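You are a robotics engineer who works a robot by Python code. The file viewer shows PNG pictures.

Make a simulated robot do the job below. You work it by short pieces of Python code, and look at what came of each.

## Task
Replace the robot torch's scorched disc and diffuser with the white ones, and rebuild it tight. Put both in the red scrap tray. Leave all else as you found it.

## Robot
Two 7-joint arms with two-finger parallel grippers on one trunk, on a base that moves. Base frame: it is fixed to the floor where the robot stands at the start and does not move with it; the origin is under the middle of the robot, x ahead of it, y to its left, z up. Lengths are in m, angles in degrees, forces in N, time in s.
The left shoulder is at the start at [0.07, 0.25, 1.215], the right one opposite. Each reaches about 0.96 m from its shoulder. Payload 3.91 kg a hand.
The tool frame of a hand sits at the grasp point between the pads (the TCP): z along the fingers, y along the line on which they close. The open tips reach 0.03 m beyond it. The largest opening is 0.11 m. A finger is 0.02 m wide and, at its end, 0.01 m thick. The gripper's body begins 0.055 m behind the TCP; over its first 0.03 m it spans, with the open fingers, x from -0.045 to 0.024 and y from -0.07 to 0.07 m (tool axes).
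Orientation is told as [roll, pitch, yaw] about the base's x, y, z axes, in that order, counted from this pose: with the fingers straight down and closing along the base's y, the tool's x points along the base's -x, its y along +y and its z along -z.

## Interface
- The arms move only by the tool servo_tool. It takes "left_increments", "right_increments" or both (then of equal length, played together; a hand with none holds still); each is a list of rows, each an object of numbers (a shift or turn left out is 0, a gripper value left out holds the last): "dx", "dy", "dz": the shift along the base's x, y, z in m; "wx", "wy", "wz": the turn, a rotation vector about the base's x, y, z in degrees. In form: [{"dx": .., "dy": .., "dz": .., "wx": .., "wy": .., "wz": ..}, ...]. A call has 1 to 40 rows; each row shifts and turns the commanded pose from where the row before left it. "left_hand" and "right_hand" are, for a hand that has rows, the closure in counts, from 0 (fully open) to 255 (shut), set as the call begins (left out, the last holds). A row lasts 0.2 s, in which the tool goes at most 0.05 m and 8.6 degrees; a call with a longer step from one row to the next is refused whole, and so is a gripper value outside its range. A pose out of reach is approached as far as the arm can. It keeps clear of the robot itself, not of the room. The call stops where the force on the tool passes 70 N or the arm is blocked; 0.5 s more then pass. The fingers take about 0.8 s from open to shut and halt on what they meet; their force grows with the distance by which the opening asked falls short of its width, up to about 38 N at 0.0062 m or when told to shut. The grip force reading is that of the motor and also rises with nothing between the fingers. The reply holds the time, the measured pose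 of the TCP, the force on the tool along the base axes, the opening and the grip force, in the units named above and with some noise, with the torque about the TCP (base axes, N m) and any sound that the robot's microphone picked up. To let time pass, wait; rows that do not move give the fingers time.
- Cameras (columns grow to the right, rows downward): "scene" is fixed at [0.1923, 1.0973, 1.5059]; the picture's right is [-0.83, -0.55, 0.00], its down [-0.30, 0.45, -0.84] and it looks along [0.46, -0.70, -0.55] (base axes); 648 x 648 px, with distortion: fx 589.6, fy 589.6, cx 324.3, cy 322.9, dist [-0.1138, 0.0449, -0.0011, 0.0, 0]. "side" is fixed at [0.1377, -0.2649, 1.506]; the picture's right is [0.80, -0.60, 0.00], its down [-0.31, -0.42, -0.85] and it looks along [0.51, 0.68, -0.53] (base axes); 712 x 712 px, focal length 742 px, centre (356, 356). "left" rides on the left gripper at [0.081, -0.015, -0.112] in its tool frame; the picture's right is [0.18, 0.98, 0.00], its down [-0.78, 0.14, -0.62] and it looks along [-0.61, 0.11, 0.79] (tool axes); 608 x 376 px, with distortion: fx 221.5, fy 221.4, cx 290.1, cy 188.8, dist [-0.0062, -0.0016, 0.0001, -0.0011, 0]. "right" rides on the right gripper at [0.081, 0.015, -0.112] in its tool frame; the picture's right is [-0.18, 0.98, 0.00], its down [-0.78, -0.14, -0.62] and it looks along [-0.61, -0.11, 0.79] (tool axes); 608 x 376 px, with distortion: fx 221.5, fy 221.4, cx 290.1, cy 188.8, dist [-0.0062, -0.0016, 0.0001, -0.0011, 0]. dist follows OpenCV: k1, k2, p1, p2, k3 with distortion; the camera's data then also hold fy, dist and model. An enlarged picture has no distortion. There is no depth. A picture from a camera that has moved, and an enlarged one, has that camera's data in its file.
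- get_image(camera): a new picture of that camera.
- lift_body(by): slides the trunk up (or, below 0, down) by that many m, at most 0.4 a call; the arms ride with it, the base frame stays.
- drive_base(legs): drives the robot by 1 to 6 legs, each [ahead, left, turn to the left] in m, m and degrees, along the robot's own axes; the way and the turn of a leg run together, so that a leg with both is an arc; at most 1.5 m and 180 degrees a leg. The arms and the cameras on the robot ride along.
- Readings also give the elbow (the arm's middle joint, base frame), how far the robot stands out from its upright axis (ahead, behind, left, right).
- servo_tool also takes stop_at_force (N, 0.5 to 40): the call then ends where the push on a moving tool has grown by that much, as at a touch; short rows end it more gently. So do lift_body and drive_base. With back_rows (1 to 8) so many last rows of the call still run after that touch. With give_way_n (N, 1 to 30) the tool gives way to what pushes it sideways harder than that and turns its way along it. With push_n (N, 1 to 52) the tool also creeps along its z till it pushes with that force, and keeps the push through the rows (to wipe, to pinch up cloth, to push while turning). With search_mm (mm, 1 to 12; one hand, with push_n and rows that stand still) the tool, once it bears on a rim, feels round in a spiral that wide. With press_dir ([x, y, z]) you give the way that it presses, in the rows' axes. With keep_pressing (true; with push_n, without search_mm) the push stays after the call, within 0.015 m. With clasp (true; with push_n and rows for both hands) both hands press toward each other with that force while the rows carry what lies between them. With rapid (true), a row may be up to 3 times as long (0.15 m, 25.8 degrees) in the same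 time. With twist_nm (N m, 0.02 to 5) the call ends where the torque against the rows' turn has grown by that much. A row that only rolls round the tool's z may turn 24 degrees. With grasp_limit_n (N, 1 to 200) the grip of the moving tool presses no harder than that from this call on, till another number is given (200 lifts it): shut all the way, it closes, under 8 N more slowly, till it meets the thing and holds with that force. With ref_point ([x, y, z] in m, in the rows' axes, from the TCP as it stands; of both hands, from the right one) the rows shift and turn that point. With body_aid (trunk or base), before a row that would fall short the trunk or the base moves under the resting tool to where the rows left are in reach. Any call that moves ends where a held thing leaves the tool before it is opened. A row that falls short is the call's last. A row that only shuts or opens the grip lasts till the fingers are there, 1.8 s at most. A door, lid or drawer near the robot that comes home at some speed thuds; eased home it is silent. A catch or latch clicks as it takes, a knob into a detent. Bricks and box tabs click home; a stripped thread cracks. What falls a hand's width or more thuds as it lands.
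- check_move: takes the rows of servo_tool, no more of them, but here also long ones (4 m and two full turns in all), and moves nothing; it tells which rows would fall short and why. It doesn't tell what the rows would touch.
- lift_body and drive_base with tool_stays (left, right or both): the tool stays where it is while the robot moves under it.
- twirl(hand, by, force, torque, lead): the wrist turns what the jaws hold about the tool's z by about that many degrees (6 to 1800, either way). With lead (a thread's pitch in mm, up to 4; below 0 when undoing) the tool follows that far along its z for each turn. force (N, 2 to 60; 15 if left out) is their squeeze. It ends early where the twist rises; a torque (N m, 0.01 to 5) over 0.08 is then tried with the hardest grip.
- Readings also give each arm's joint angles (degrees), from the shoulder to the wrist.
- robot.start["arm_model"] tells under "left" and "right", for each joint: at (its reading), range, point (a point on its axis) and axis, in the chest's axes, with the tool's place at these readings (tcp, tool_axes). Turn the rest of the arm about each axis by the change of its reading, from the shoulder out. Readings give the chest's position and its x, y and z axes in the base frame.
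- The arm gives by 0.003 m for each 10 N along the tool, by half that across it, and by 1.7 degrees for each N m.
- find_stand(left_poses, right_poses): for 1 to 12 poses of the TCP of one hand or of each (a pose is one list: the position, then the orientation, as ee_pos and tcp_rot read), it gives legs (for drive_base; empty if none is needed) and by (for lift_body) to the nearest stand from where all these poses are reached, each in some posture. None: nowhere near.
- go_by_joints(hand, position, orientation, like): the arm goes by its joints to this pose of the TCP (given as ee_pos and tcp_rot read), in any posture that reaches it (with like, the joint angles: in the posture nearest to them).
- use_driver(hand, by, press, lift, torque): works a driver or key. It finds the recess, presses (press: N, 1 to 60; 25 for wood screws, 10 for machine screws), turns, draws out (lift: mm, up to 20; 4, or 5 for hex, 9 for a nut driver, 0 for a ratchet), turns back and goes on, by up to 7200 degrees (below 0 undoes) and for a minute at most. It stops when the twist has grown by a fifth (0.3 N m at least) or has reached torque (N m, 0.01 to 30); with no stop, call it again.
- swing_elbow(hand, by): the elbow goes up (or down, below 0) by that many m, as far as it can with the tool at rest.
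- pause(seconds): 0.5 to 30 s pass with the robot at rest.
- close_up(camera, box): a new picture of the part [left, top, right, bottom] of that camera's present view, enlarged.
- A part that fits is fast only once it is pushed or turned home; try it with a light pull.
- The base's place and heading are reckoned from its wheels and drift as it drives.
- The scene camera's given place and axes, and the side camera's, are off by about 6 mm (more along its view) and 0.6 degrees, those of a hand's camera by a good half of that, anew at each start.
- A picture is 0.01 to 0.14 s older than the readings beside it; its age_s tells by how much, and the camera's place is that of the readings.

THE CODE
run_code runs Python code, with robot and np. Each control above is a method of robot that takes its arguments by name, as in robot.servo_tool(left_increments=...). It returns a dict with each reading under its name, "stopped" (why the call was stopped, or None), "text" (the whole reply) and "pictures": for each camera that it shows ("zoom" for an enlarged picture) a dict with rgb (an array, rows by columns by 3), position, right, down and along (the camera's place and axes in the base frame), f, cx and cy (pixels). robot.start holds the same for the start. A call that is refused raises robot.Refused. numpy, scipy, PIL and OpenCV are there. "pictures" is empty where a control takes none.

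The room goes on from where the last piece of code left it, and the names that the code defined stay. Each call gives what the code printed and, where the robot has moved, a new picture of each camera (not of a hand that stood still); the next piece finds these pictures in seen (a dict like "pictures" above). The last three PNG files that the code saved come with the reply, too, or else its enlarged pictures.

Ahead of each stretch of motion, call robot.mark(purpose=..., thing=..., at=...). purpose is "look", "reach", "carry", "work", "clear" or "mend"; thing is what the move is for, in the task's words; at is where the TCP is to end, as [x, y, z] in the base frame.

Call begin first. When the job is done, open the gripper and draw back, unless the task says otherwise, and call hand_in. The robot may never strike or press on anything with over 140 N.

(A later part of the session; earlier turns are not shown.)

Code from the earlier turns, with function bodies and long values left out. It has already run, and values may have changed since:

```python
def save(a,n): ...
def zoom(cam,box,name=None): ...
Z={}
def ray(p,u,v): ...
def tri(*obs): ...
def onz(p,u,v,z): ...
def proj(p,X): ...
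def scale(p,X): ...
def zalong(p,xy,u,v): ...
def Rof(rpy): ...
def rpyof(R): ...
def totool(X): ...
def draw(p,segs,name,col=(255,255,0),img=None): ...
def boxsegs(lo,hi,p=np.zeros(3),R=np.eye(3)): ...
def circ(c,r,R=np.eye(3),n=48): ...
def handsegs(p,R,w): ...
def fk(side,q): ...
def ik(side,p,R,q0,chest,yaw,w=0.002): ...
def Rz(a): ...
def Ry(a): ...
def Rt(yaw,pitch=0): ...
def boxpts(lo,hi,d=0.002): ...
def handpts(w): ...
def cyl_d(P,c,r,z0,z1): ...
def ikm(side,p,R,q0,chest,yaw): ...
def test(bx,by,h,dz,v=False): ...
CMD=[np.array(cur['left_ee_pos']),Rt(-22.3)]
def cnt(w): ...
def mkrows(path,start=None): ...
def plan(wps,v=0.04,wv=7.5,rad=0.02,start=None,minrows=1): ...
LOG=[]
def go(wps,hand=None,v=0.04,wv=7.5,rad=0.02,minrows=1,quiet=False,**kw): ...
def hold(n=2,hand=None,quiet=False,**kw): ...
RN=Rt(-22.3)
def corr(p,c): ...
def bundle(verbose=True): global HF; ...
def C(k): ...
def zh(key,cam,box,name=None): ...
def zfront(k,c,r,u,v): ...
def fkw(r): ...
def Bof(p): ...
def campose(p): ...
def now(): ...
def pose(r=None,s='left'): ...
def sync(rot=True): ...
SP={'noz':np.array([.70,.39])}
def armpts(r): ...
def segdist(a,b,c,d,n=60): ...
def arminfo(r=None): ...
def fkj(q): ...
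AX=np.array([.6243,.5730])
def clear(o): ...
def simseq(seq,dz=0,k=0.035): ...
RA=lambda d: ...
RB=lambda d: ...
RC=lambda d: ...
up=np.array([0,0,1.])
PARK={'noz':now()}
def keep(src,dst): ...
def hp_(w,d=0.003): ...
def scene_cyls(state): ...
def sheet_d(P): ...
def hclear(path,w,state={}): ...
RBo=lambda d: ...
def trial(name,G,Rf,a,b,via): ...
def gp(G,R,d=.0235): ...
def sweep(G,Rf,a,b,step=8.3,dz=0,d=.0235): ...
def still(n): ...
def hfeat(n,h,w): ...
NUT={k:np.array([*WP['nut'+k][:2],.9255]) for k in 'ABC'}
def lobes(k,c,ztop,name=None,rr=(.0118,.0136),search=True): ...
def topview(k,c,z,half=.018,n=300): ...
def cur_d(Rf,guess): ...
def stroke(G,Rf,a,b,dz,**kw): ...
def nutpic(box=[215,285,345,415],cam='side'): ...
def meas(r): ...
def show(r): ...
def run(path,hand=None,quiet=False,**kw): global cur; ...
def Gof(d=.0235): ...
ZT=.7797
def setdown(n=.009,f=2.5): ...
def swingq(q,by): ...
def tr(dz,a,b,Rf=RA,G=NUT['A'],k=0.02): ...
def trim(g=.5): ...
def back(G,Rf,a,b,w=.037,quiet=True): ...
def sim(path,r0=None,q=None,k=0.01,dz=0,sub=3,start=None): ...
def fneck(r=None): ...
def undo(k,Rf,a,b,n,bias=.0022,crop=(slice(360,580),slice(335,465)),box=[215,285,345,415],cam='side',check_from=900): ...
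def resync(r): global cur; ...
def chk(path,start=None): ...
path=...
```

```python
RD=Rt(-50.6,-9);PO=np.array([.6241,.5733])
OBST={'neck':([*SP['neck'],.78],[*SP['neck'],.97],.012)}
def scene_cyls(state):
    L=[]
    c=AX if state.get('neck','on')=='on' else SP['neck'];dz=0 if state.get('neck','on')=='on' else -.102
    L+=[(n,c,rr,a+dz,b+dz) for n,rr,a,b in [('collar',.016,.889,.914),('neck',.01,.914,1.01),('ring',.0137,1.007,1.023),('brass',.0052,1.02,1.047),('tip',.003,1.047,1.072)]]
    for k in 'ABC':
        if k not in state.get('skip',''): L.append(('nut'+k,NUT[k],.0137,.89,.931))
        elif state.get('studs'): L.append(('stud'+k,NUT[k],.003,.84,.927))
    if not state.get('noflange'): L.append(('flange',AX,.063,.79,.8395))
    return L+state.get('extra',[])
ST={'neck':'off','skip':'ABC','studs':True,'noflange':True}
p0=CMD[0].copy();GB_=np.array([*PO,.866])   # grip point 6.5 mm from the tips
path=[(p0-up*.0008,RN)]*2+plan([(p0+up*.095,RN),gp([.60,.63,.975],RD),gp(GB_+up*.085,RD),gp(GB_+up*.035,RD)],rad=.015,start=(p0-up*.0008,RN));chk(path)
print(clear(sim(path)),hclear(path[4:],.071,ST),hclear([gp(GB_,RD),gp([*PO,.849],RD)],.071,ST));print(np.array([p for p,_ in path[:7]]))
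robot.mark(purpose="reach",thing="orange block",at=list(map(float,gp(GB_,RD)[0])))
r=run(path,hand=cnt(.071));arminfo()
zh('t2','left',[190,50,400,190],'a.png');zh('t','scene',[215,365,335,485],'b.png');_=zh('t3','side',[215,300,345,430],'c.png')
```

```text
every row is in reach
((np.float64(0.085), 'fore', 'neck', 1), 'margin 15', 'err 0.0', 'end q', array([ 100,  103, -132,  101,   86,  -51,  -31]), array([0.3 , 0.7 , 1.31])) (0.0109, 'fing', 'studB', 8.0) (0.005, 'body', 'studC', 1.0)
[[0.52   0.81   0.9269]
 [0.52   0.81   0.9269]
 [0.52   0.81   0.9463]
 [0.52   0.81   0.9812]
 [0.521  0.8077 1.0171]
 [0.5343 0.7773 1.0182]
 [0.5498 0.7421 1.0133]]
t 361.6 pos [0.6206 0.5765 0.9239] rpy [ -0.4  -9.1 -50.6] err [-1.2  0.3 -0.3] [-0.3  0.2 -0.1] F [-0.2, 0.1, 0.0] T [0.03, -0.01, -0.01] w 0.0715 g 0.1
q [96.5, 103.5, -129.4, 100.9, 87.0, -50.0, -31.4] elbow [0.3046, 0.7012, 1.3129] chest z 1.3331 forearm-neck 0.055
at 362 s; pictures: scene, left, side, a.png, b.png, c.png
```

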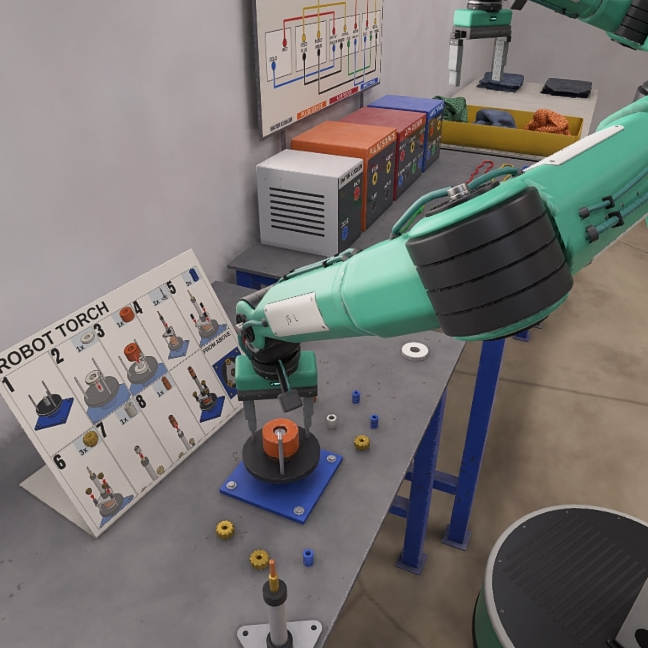

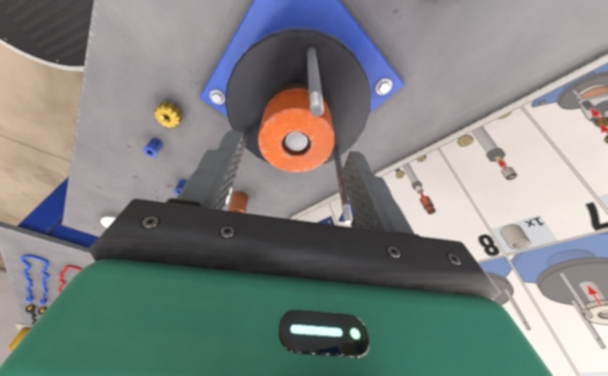

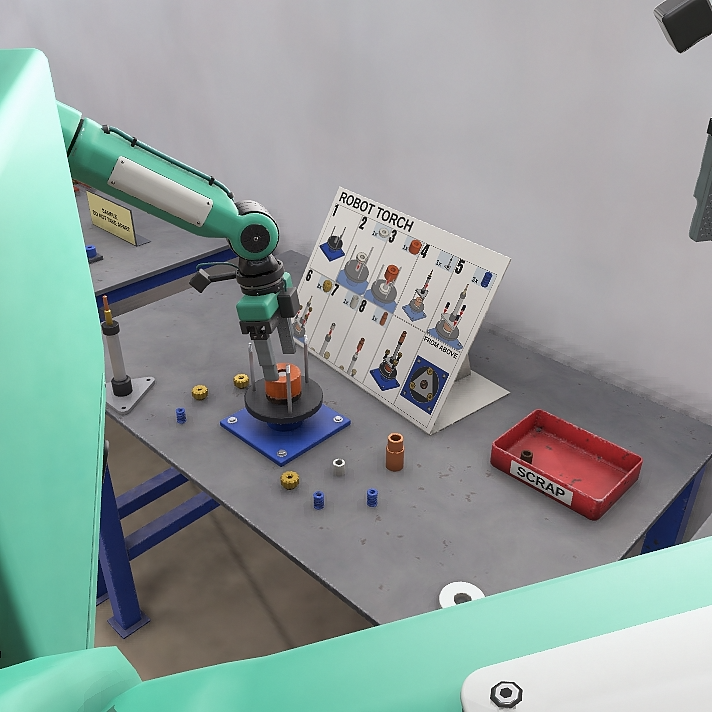

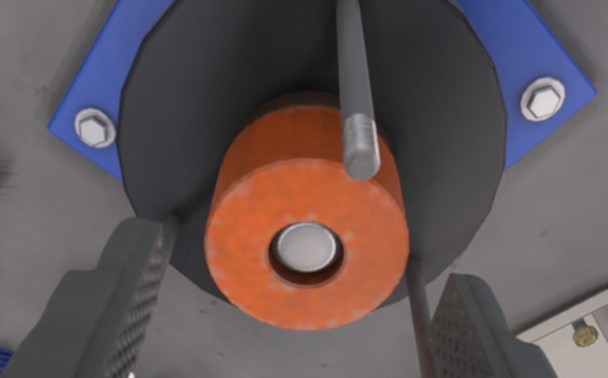

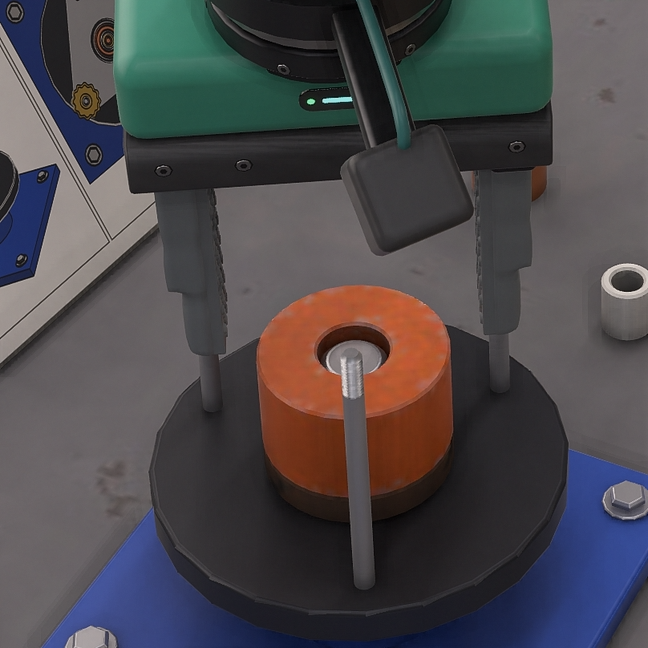

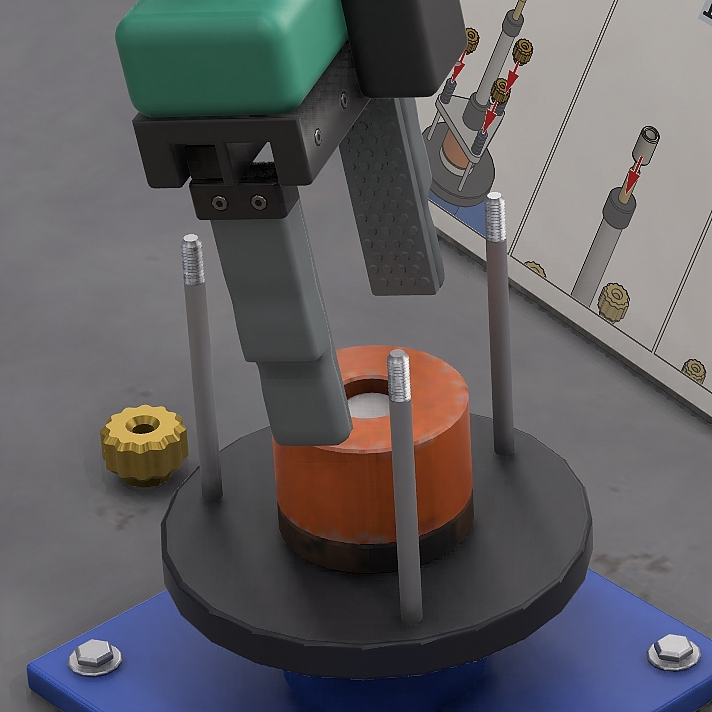

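```python
print(r['text'])
zh('nk_c','scene',[200,520,360,648],'a.png');zh('nk_s','side',[60,285,200,425],'b.png')
print([ (l[2]['t'],l[2]['left_gripper_width']) for l in LOG[-3:]])
for p,R in path: print(p,np.round(rpyof(R)))
```

```text
t: 361.6
left_ee_pos: [0.6212, 0.5768, 0.923]
left_tcp_rot: [-0.4, -9.1, -50.6]
left_contact_force: [-0.2, 0.1, 0.0]
left_ft_torque: [0.03, -0.01, -0.01]
left_gripper_width: 0.0715
left_finger_force: 0.1
left_joint angles: [96.5, 103.5, -129.4, 100.9, 87.0, -50.0, -31.4]
left_elbow: [0.3046, 0.7012, 1.3129]
right_ee_pos: [0.6165, -0.0718, 1.3243]
right_tcp_rot: [-0.1, -0.1, -22.2]
right_contact_force: [0.6, -0.1, 0.8]
right_ft_torque: [-0.01, 0.0, 0.01]
right_gripper_width: 0.1099
right_finger_force: 0.1
right_joint angles: [100.4, 9.2, -76.7, 81.8, -81.7, 106.1, -105.0]
right_elbow: [0.3793, -0.3418, 1.4099]
left joints allow a turn about the tool's z of: [140.0, -200.0]
trunk travel left (down, up): [-0.768, 0.172]
robot x, y, heading: [0.0658, 0.1048, -22.3]
stands out: [0.623, 0.29, 0.72, 0.366]
chest position: [0.0709, 0.1063, 1.3331]
chest axes: [[0.9255, -0.3787, -0.0029], [0.3787, 0.9255, -0.0022], [0.0035, 0.001, 1.0]]
[(356.3, 0.026), (357.9, 0.026), (361.6, 0.0715)]
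[0.52   0.81   0.9269] [  0.   0. -22.]
[0.52   0.81   0.9269] [  0.   0. -22.]
[0.52   0.81   0.9463] [  0.   0. -22.]
[0.52   0.81   0.9812] [  0.   0. -22.]
[0.521  0.8077 1.0171] [  0.   0. -22.]
[0.5343 0.7773 1.0182] [ -0.  -2. -28.]
[0.5498 0.7421 1.0133] [ -1.  -3. -33.]
[0.5652 0.7069 1.0085] [ -1.  -5. -39.]
[0.5806 0.6717 1.0036] [ -0.  -7. -44.]
[0.596  0.6366 0.9982] [ -0.  -9. -50.]
[0.6103 0.6031 0.9856] [  0.  -9. -51.]
[0.6214 0.577  0.9662] [  0.  -9. -51.]
[0.6218 0.5761 0.9378] [  0.  -9. -51.]
[0.6218 0.5761 0.9242] [  0.  -9. -51.]
at 362 s; pictures: a.png, b.png
```

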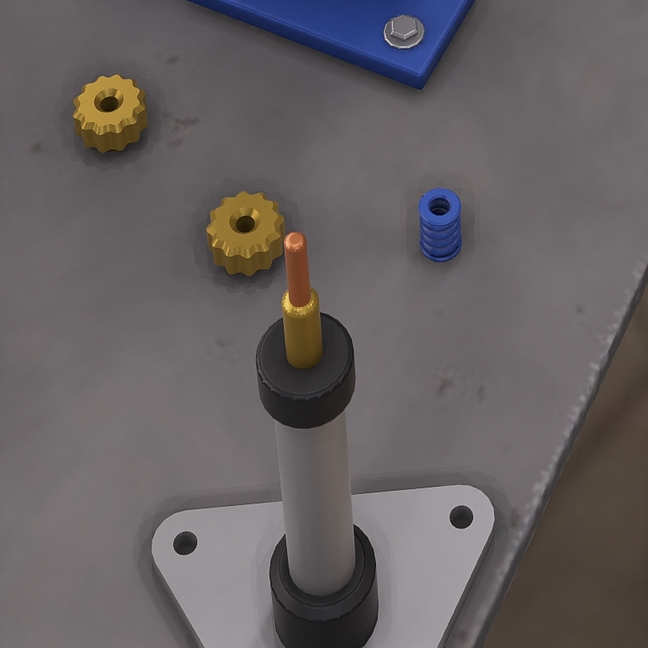

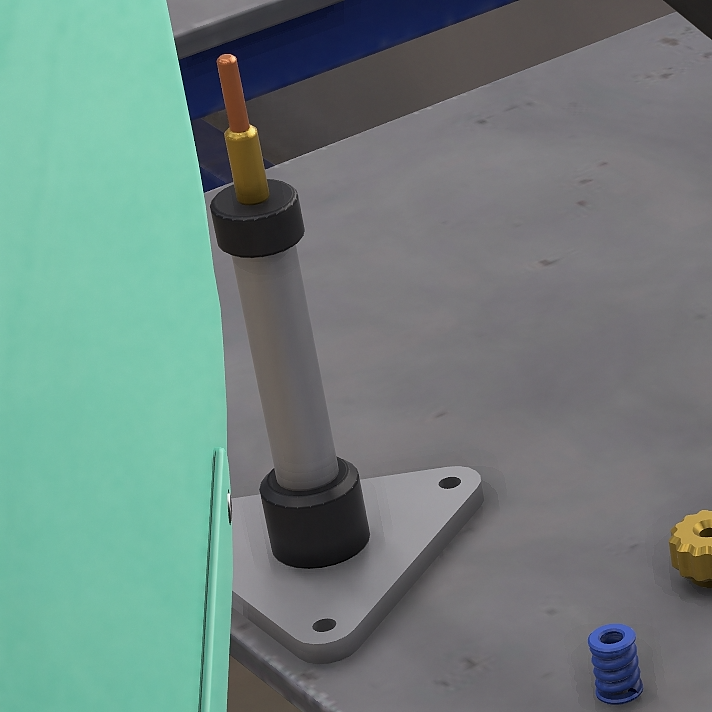

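```python
hC=tri((C('nk_c'),185,543),(C('nk_s'),450,483));hB=tri((C('nk_c'),461,517),(C('nk_s'),324,625));tp=tri((C('nk_c'),295,239),(C('nk_s'),226,60))
print(hC,hB,tp)
d=hC[0]-hB[0];print('edge azimuth',np.degrees(np.arctan2(d[1],d[0])),'was',np.degrees(np.arctan2(*(NUT['C']-NUT['B'])[1::-1])))
print('table edge',[onz(C('nk_c'),u,v,ZT) for u,v in [(640,275),(555,470),(480,640)]],onz(C('nk_s'),335,700,ZT))
old=Z['nk_c']['rgb'].copy();zh('t','scene',[200,520,360,648]);print('diff',np.abs(old.astype(int)-Z['t']['rgb']).mean())
g=robot.get_image(camera='scene')['pictures']['scene'];save(np.hstack([seen['scene']['rgb'][500:,180:380],g['rgb'][500:,180:380]]),'a.png')
```

```text
(array([0.4974, 0.82  , 0.7876]), [0.07, 0.07]) (array([0.4299, 0.7653, 0.788 ]), [0.07, 0.07]) (array([0.4478, 0.8113, 0.9698]), [0.31, 0.31])
edge azimuth 39.043714404205176 was 39.163859878905875
table edge [array([0.4295, 0.6557, 0.7797]), array([0.4161, 0.7318, 0.7797]), array([0.4061, 0.7897, 0.7797])] [0.4201 0.7356 0.7797]
diff 0.8000185756744399
at 362 s; pictures: a.png
```

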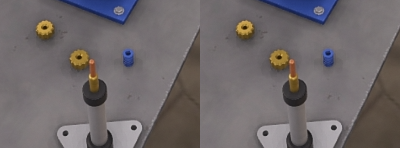

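```python
SP['neck']=tp[0][:2].copy();OBST={'neck':([*SP['neck'],.78],[*SP['neck'],.97],.012)}
trim(.5)
r=go([gp(GB_,RD)],v=.011)
r=hold(3,hand=255,grasp_limit_n=25)
zh('blk0l','left',[190,70,400,210],'a.png')
robot.mark(purpose="carry",thing="orange block",at=[0.61,0.27,0.82])
r=go([gp(GB_+up*.036,RD)],v=.006,stop_at_force=12)
zh('blk1l','left',[190,70,400,210],'b.png');zh('blk1c','scene',[215,365,335,485]);_=zh('blk1s','side',[215,300,345,430],'c.png')
```

```text
t 362.9 pos [0.6214 0.575  0.889 ] rpy [ -0.3  -9.1 -50.7] err [-0.4 -1.2 -0.2] [-0.3  0.2 -0.2] F [-0.1, 0.6, -0.2] T [0.02, 0.0, 0.01] w 0.0715 g 0.0
t 364.2 pos [0.6224 0.5761 0.8883] rpy [ -0.1  -9.1 -50.7] err [ 0.6 -0.  -1. ] [-0.2  0.  -0.1] F [1.3, 0.9, 0.0] T [0.0, -0.02, 0.02] w 0.0557 g 22.6
t 366.2 pos [0.6219 0.5761 0.9251] rpy [ -0.1  -9.1 -50.7] err [ 0.1 -0.  -0.1] [-0.2  0.  -0.1] F [0.0, -0.2, -1.9] T [0.03, 0.03, 0.0] w 0.0557 g 22.7
at 366 s; pictures: scene, left, side, a.png, b.png, c.png
```

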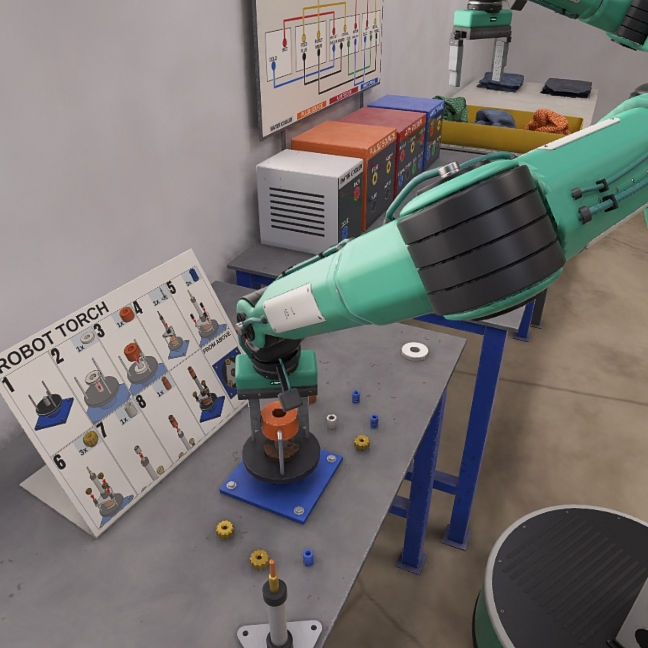

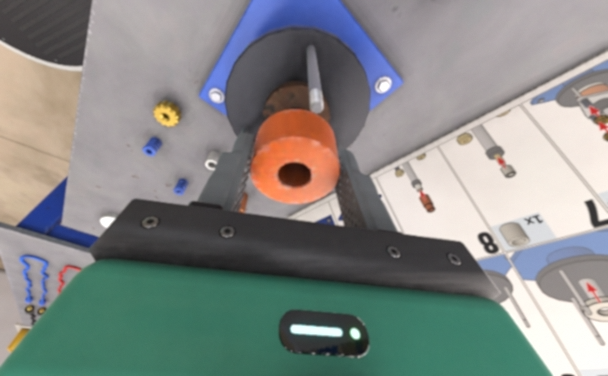

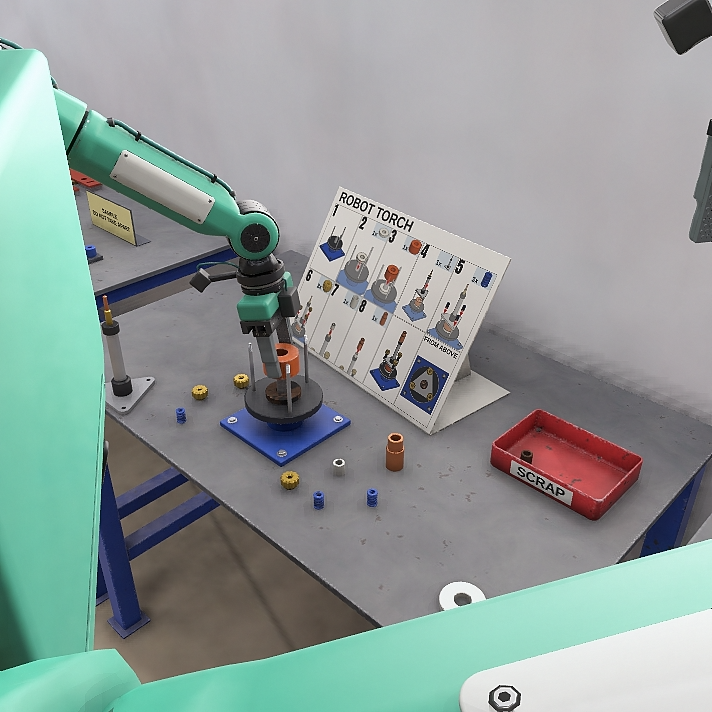

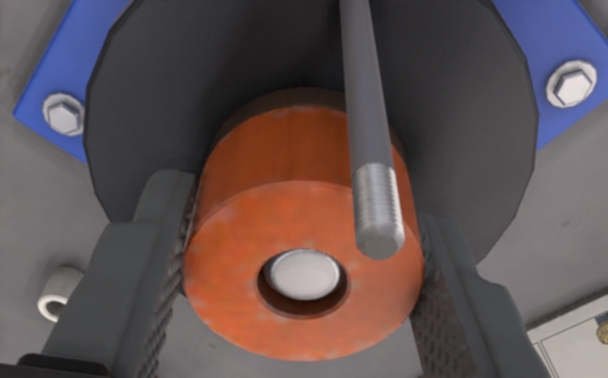

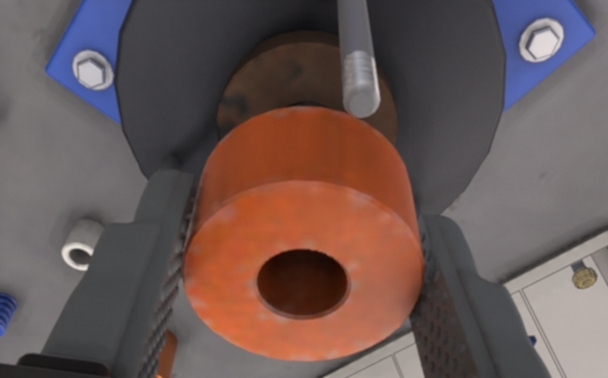

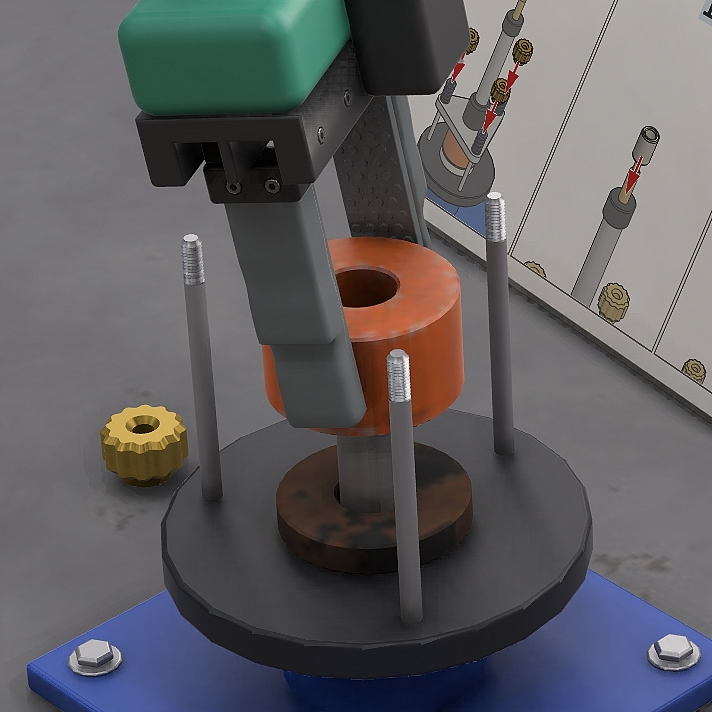

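```python
SP['blk']=np.array([.625,.265])
path=plan([gp(GB_+up*.108,RD),gp([.625,.47,.965],RD),gp([*SP['blk']+[0,.015],.88],RD),gp([*SP['blk'],.84],RD),gp([*SP['blk'],ZT+.016+.005],RD)],rad=.015);chk(path)
print(np.array([p+R@[0,0,.0235] for p,R in path[:6]]));print(clear(sim(path)))
r=run(path);r=setdown(f=3);arminfo();print(Gof())
PARK['blk']=(CMD[0].copy(),CMD[1].copy())
zh('t','scene',[225,385,335,495],'a.png');keep('t','dsc_c');_=zh('t3','side',[225,320,345,440],'b.png');keep('t3','dsc_s')
```

```text
every row is in reach
[[0.6241 0.5733 0.9223]
 [0.6241 0.5733 0.9587]
 [0.6243 0.5482 0.9718]
 [0.6247 0.5078 0.9683]
 [0.625  0.4679 0.9631]
 [0.625  0.4307 0.9474]]
((np.float64(0.231), 'fore', 'neck', 0), 'margin 27', 'err 0.0', 'end q', array([  66,   63, -113,  106,   57,  -44,   30]), array([0.52, 0.57, 1.25]))
t 369.2 pos [0.6235 0.2688 0.8243] rpy [ -0.3  -9.  -50.7] err [0.9 1.  0.4] [-0.2  0.2 -0.2] F [-0.2, 0.1, -1.2] T [-0.02, 0.0, -0.03] w 0.0557 g 22.5
t 370.7 pos [0.6229 0.2683 0.8202] rpy [ -0.3  -9.  -50.7] err [ 0.3  0.4 -0. ] [-0.2  0.2 -0.2] F [-0.8, 0.0, -1.8] T [0.04, -0.02, 0.01] w 0.0557 g 22.4
    ["stopped in row 5 (left hand): the force on the tool changed by as much as was asked; the commanded pose now lies on the row's line, as far along as the tool got"]
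q [70.5, 62.5, -119.0, 106.3, 56.6, -42.0, 32.3] elbow [0.5297, 0.56, 1.2547] chest z 1.3296 forearm-neck 0.16
[0.625 0.265 0.797]
at 371 s; pictures: scene, left, side, a.png, b.png
```

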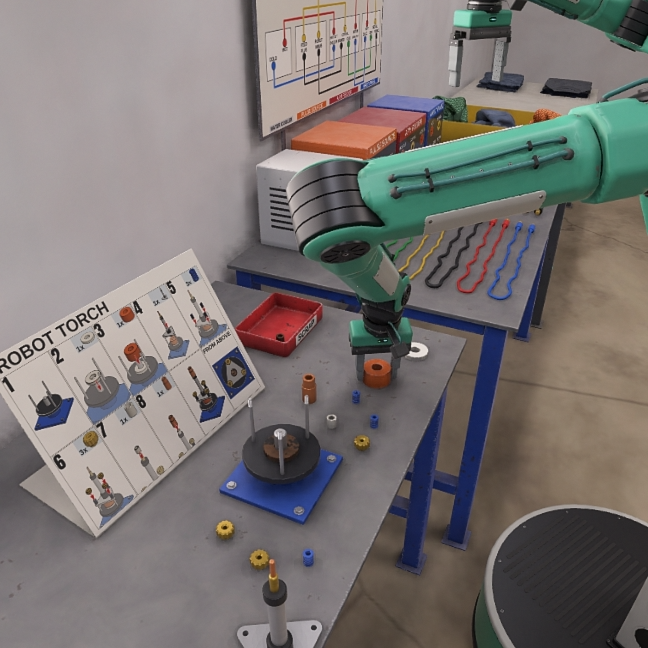

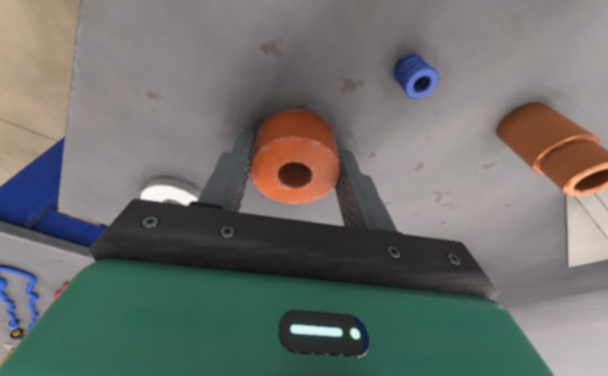

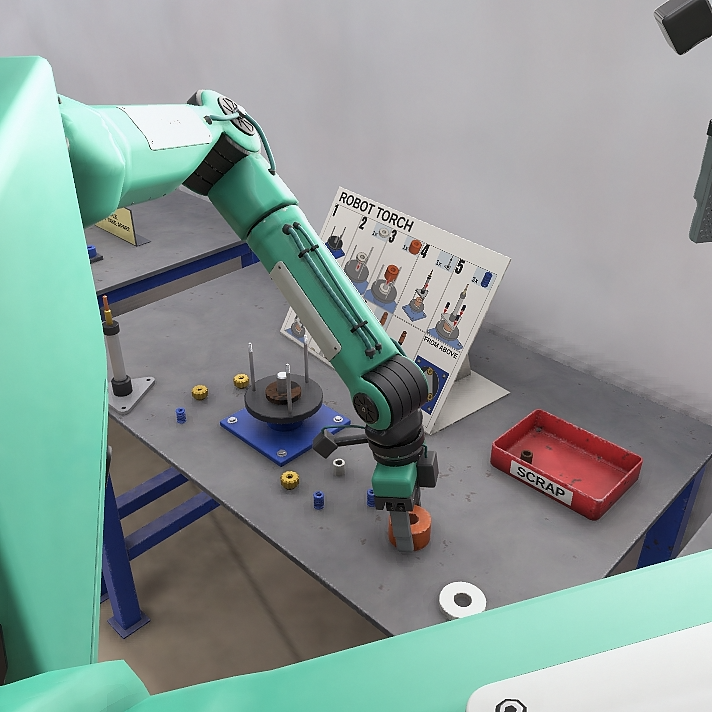

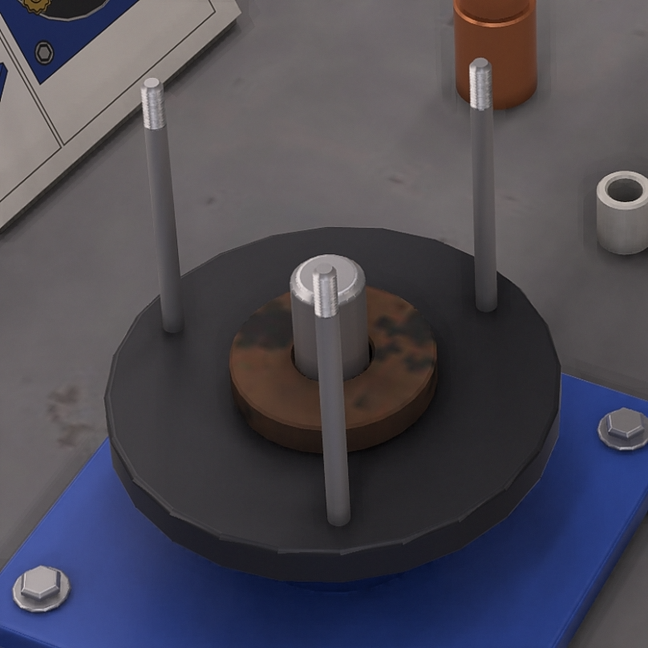

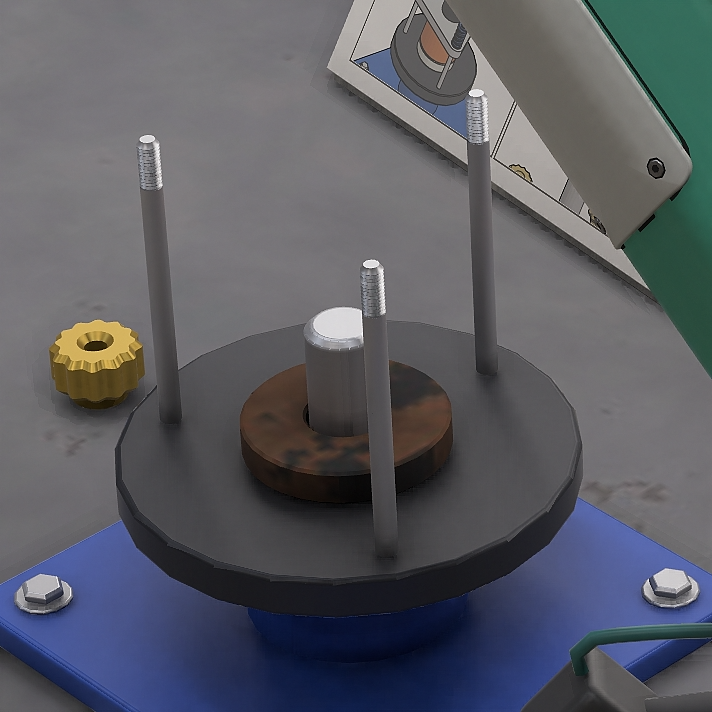

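```python
STUD={}
for n,a,b in (('A',(325,269),(147,139)),('B',(480,62),(371,264)),('C',(151,82),(476,93))):
    STUD[n],e=tri((C('dsc_c'),*a),(C('dsc_s'),*b));print(n,STUD[n],e)
print('post',tri((C('dsc_c'),327,275),(C('dsc_s'),340,324)),'disc top',zfront('dsc_s',PO,.0285,345,477),'bottom',zfront('dsc_s',PO,.0285,347,503))
G=Gof();GD=np.array([*PO,.8498])
path=[gp(G-up*.0008,RD)]*2+plan([gp(G+up*.06,RD),gp([.625,.45,.955],RD),gp([*PO,.96],RD),gp([*PO,.865],RD)],rad=.018,start=gp(G-up*.0008,RD));chk(path)
print(hclear(path[4:],.071,ST))
robot.mark(purpose="reach",thing="scorched disc",at=list(map(float,gp(GD,RD)[0])))
r=run(path,hand=cnt(.071));trim(.4)
r=go([gp(GD,RD)],v=.004,stop_at_force=5)
zh('t2','left',[190,70,400,210],'a.png');zh('t','scene',[215,385,335,505],'b.png');_=zh('t3','side',[215,300,345,430],'c.png')
```

```text
A [0.5922 0.6121 0.9268] [0.13, 0.13]
B [0.606  0.5264 0.9269] [0.04, 0.04]
C [0.6735 0.5811 0.9269] [0.12, 0.12]
post (array([0.6238, 0.5734, 0.878 ]), [0.18, 0.18]) disc top 0.849 bottom 0.8407
every row is in reach
(0.0108, 'fing', 'studB', 8.5)
t 374.7 pos [0.6213 0.5769 0.8852] rpy [ -0.3  -9.  -50.7] err [-0.5  0.8 -3.1] [-0.2  0.3 -0.1] F [-0.6, 0.4, -0.5] T [-0.01, -0.03, -0.03] w 0.0716 g 0.1
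t 376.2 pos [0.6216 0.5752 0.8715] rpy [ -0.3  -8.9 -50.7] err [-0.1 -0.9 -1.5] [-0.1  0.3 -0.1] F [0.9, -0.5, 0.0] T [0.03, -0.02, 0.01] w 0.0716 g 0.1
at 376 s; pictures: scene, left, side, a.png, b.png, c.png
```

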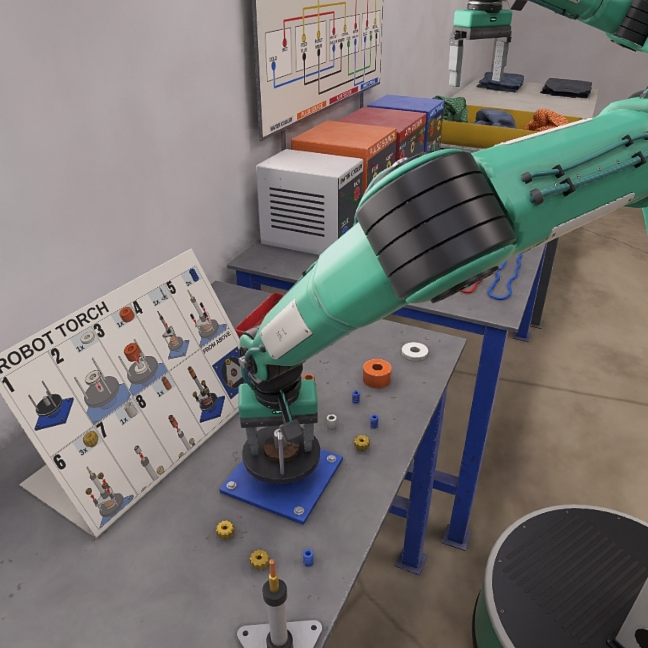

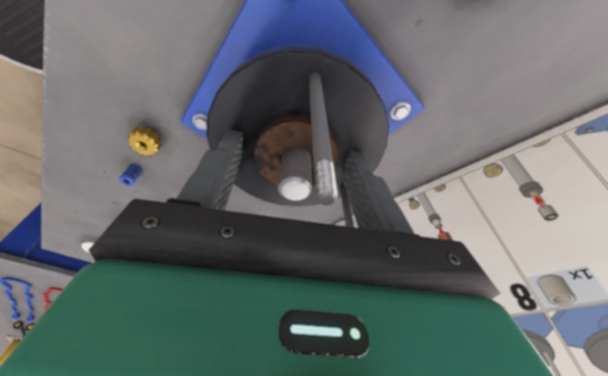

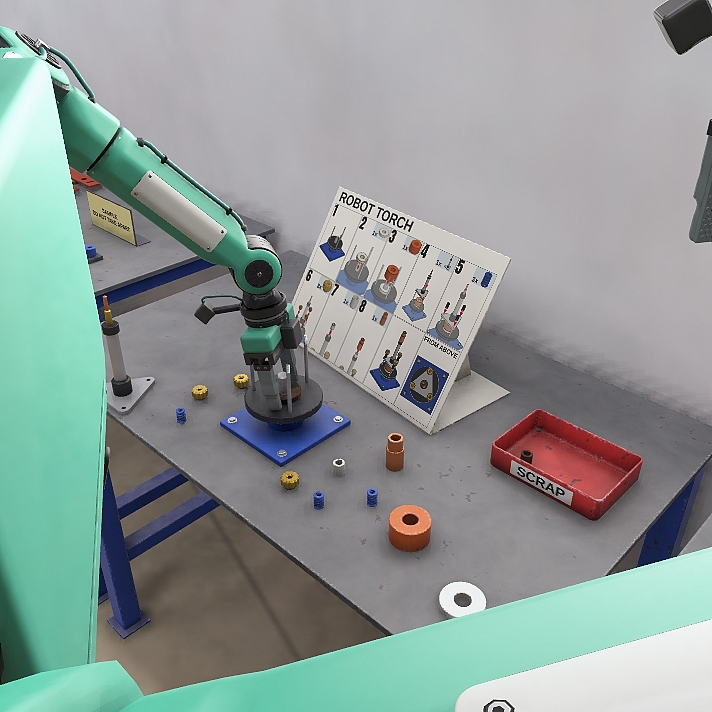

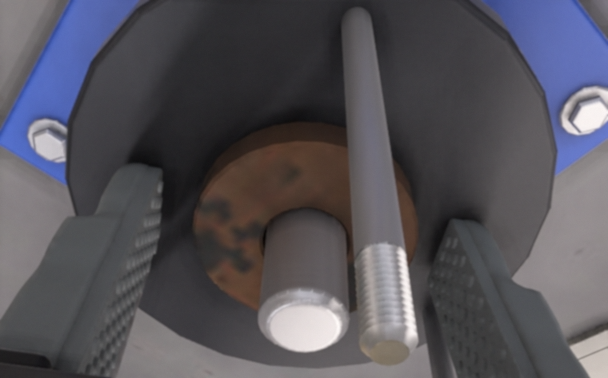

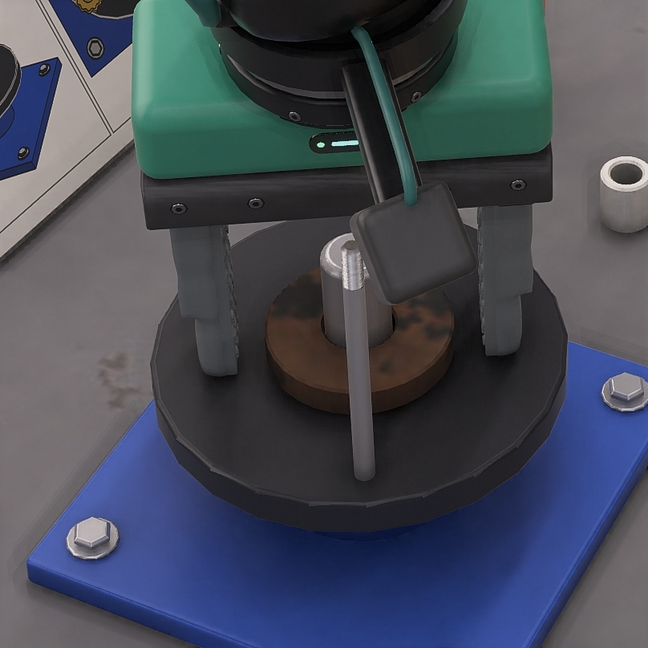

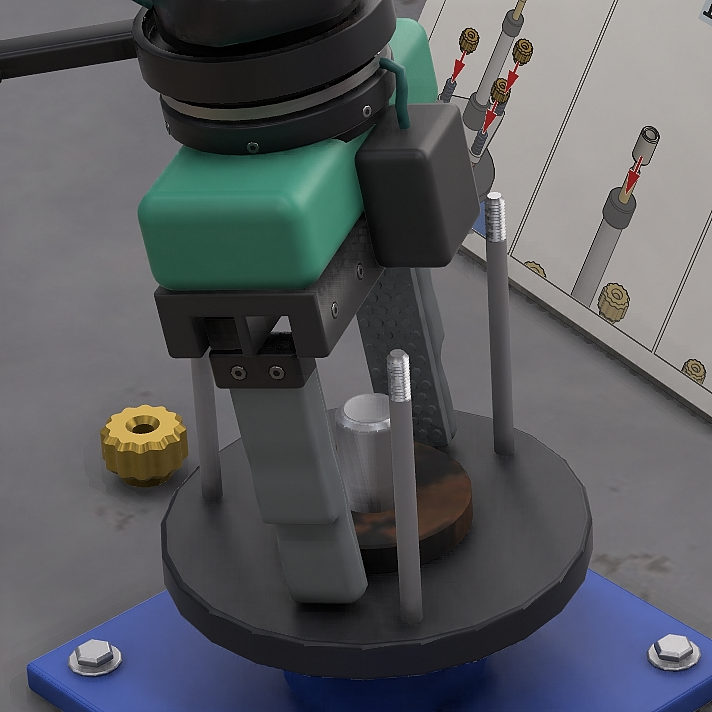

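```python
trim(.4)
r=run([gp(GD,RD)]*3,hand=255,grasp_limit_n=25)
zh('dsc0l','left',[190,70,400,210],'a.png')
robot.mark(purpose="carry",thing="scorched disc",at=[0.895,0.205,0.815])
r=go([gp(GD+up*.046,RD)],v=.007,stop_at_force=12)
zh('dsc1l','left',[190,70,400,210],'b.png');zh('dsc1c','scene',[215,365,335,485]);_=zh('dsc1s','side',[215,300,345,430],'c.png')
```

```text
t 377.6 pos [0.6223 0.5747 0.8729] rpy [ -0.1  -8.9 -50.6] err [ 0.5 -1.4 -0.1] [-0.   0.1 -0.1] F [0.2, 0.0, 1.2] T [0.02, -0.03, -0.03] w 0.0552 g 22.6
t 380.0 pos [0.6222 0.576  0.9193] rpy [ -0.2  -9.  -50.7] err [ 0.5 -0.1  0.2] [-0.1  0.2 -0.1] F [0.6, 0.2, -0.4] T [0.01, -0.01, 0.02] w 0.0552 g 22.4
at 380 s; pictures: scene, left, side, a.png, b.png, c.png
```

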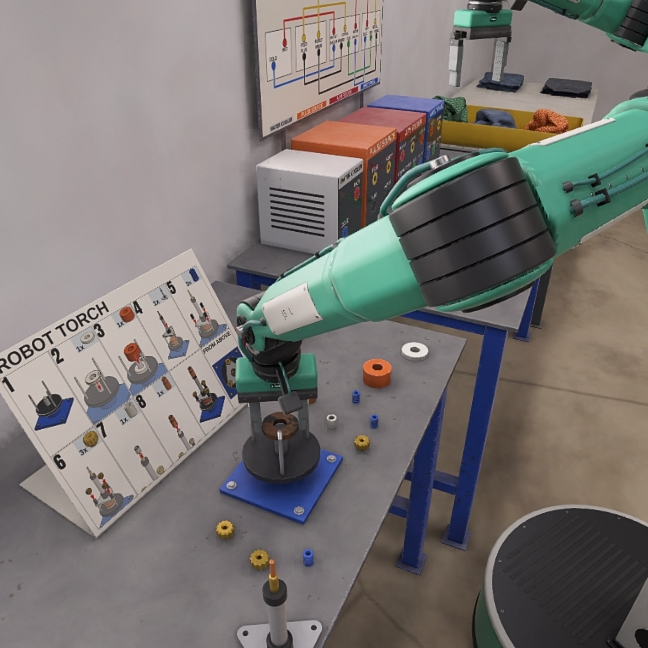

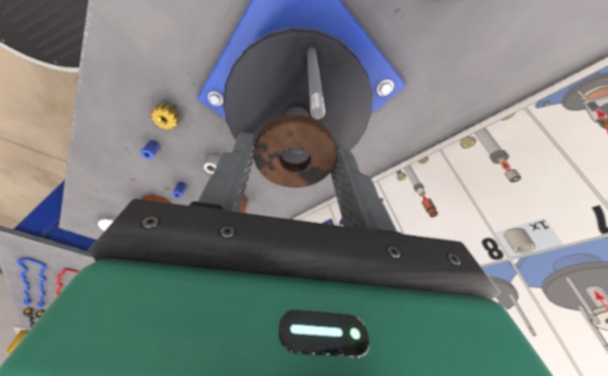

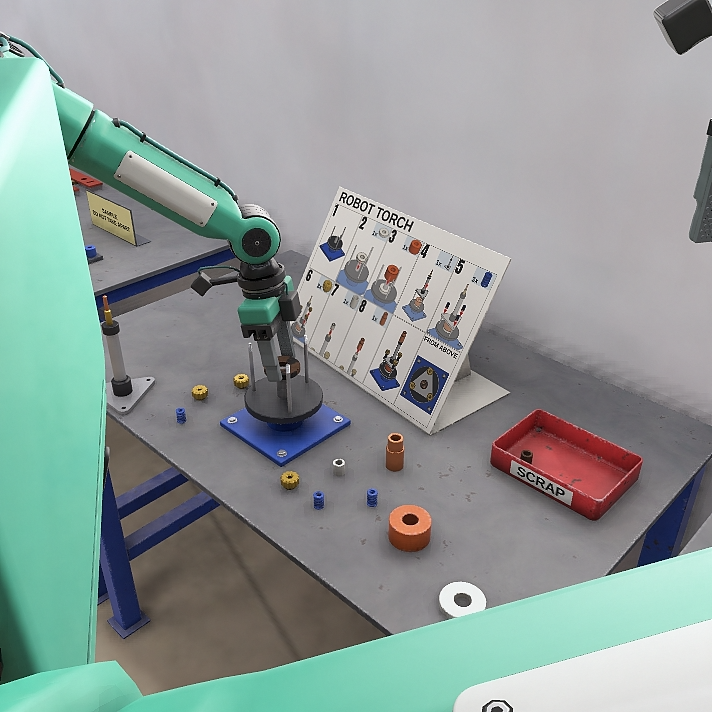

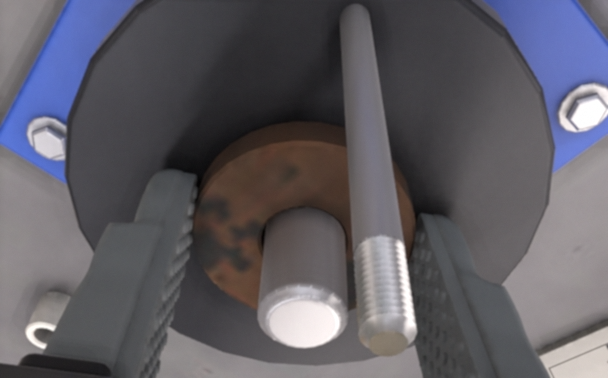

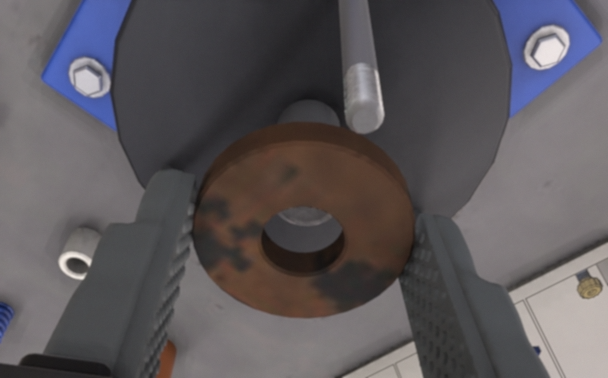

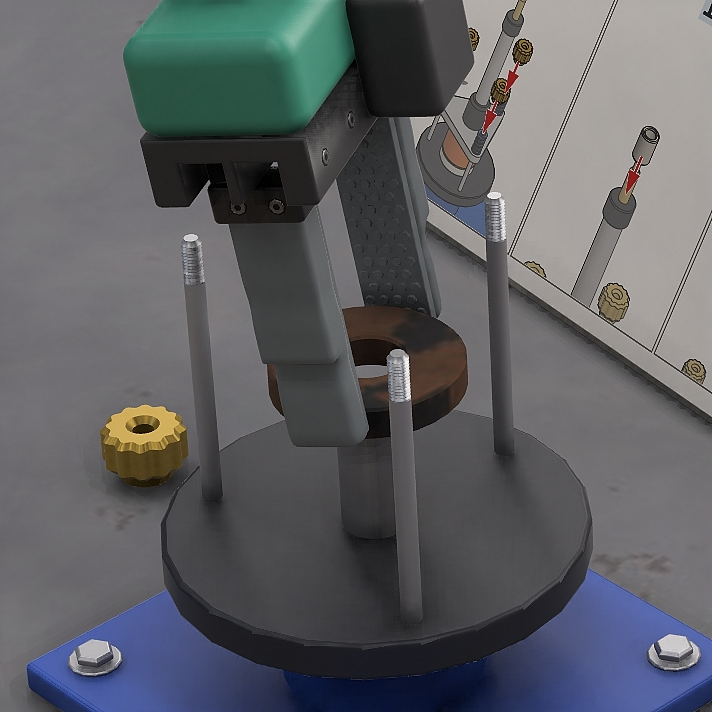

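```python
RT=Rt(-15,-9);TD=np.array([.893,.207])
path=plan([gp([*PO,.968],RD),gp([.71,.41,.955],Rt(-40,-9)),gp([TD[0]-.008,TD[1]+.008,.89],RT),gp([*TD,.845],RT),gp([*TD,.798],RT)],rad=.015);chk(path+[gp([*TD,.788],RT)])
print(np.array([p+R@[0,0,.0235] for p,R in path[:5]]));print(clear(sim(path)),hclear(path[2:],.056,ST))
r=run(path);r=setdown(f=3);arminfo();print(Gof())
zh('t2','left',[130,60,460,260],'a.png');_=zh('t3','side',[480,370,650,540],'b.png');_=zh('wd_c','scene',[360,300,470,410],'c.png')
```

```text
every row is in reach
[[0.6241 0.5733 0.9158]
 [0.6241 0.5733 0.9519]
 [0.6352 0.5521 0.9663]
 [0.6538 0.5168 0.9635]
 [0.6724 0.4814 0.9607]]
((np.float64(0.229), 'fore', 'neck', 0), 'margin 32', 'err 0.0', 'end q', array([ 65,  36, -94,  49,  82, -54,  24]), array([0.59, 0.4 , 1.18])) (0.031, 'fing', 'studB', 0.5)
t 383.9 pos [0.8897 0.2078 0.8203] rpy [ -0.4  -8.8 -15.2] err [ 0.3 -0.2 -0.9] [-0.3  0.3 -0.3] F [0.3, -0.4, 0.0] T [-0.02, 0.01, -0.01] w 0.0552 g 22.4
t 385.2 pos [0.8897 0.2075 0.818 ] rpy [ -0.3  -8.8 -15.3] err [ 0.2 -0.4  0. ] [-0.2  0.3 -0.3] F [0.0, 0.1, 0.0] T [0.02, -0.02, -0.01] w 0.0552 g 21.9
    ["stopped in row 4 (left hand): the force on the tool changed by as much as was asked; the commanded pose now lies on the row's line, as far along as the tool got"]
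q [69.3, 35.7, -106.3, 50.2, 90.8, -49.2, 25.0] elbow [0.5986, 0.3924, 1.2071] chest z 1.3305 forearm-neck 0.227
[0.893  0.207  0.7947]
at 385 s; pictures: scene, left, side, a.png, b.png, c.png
```

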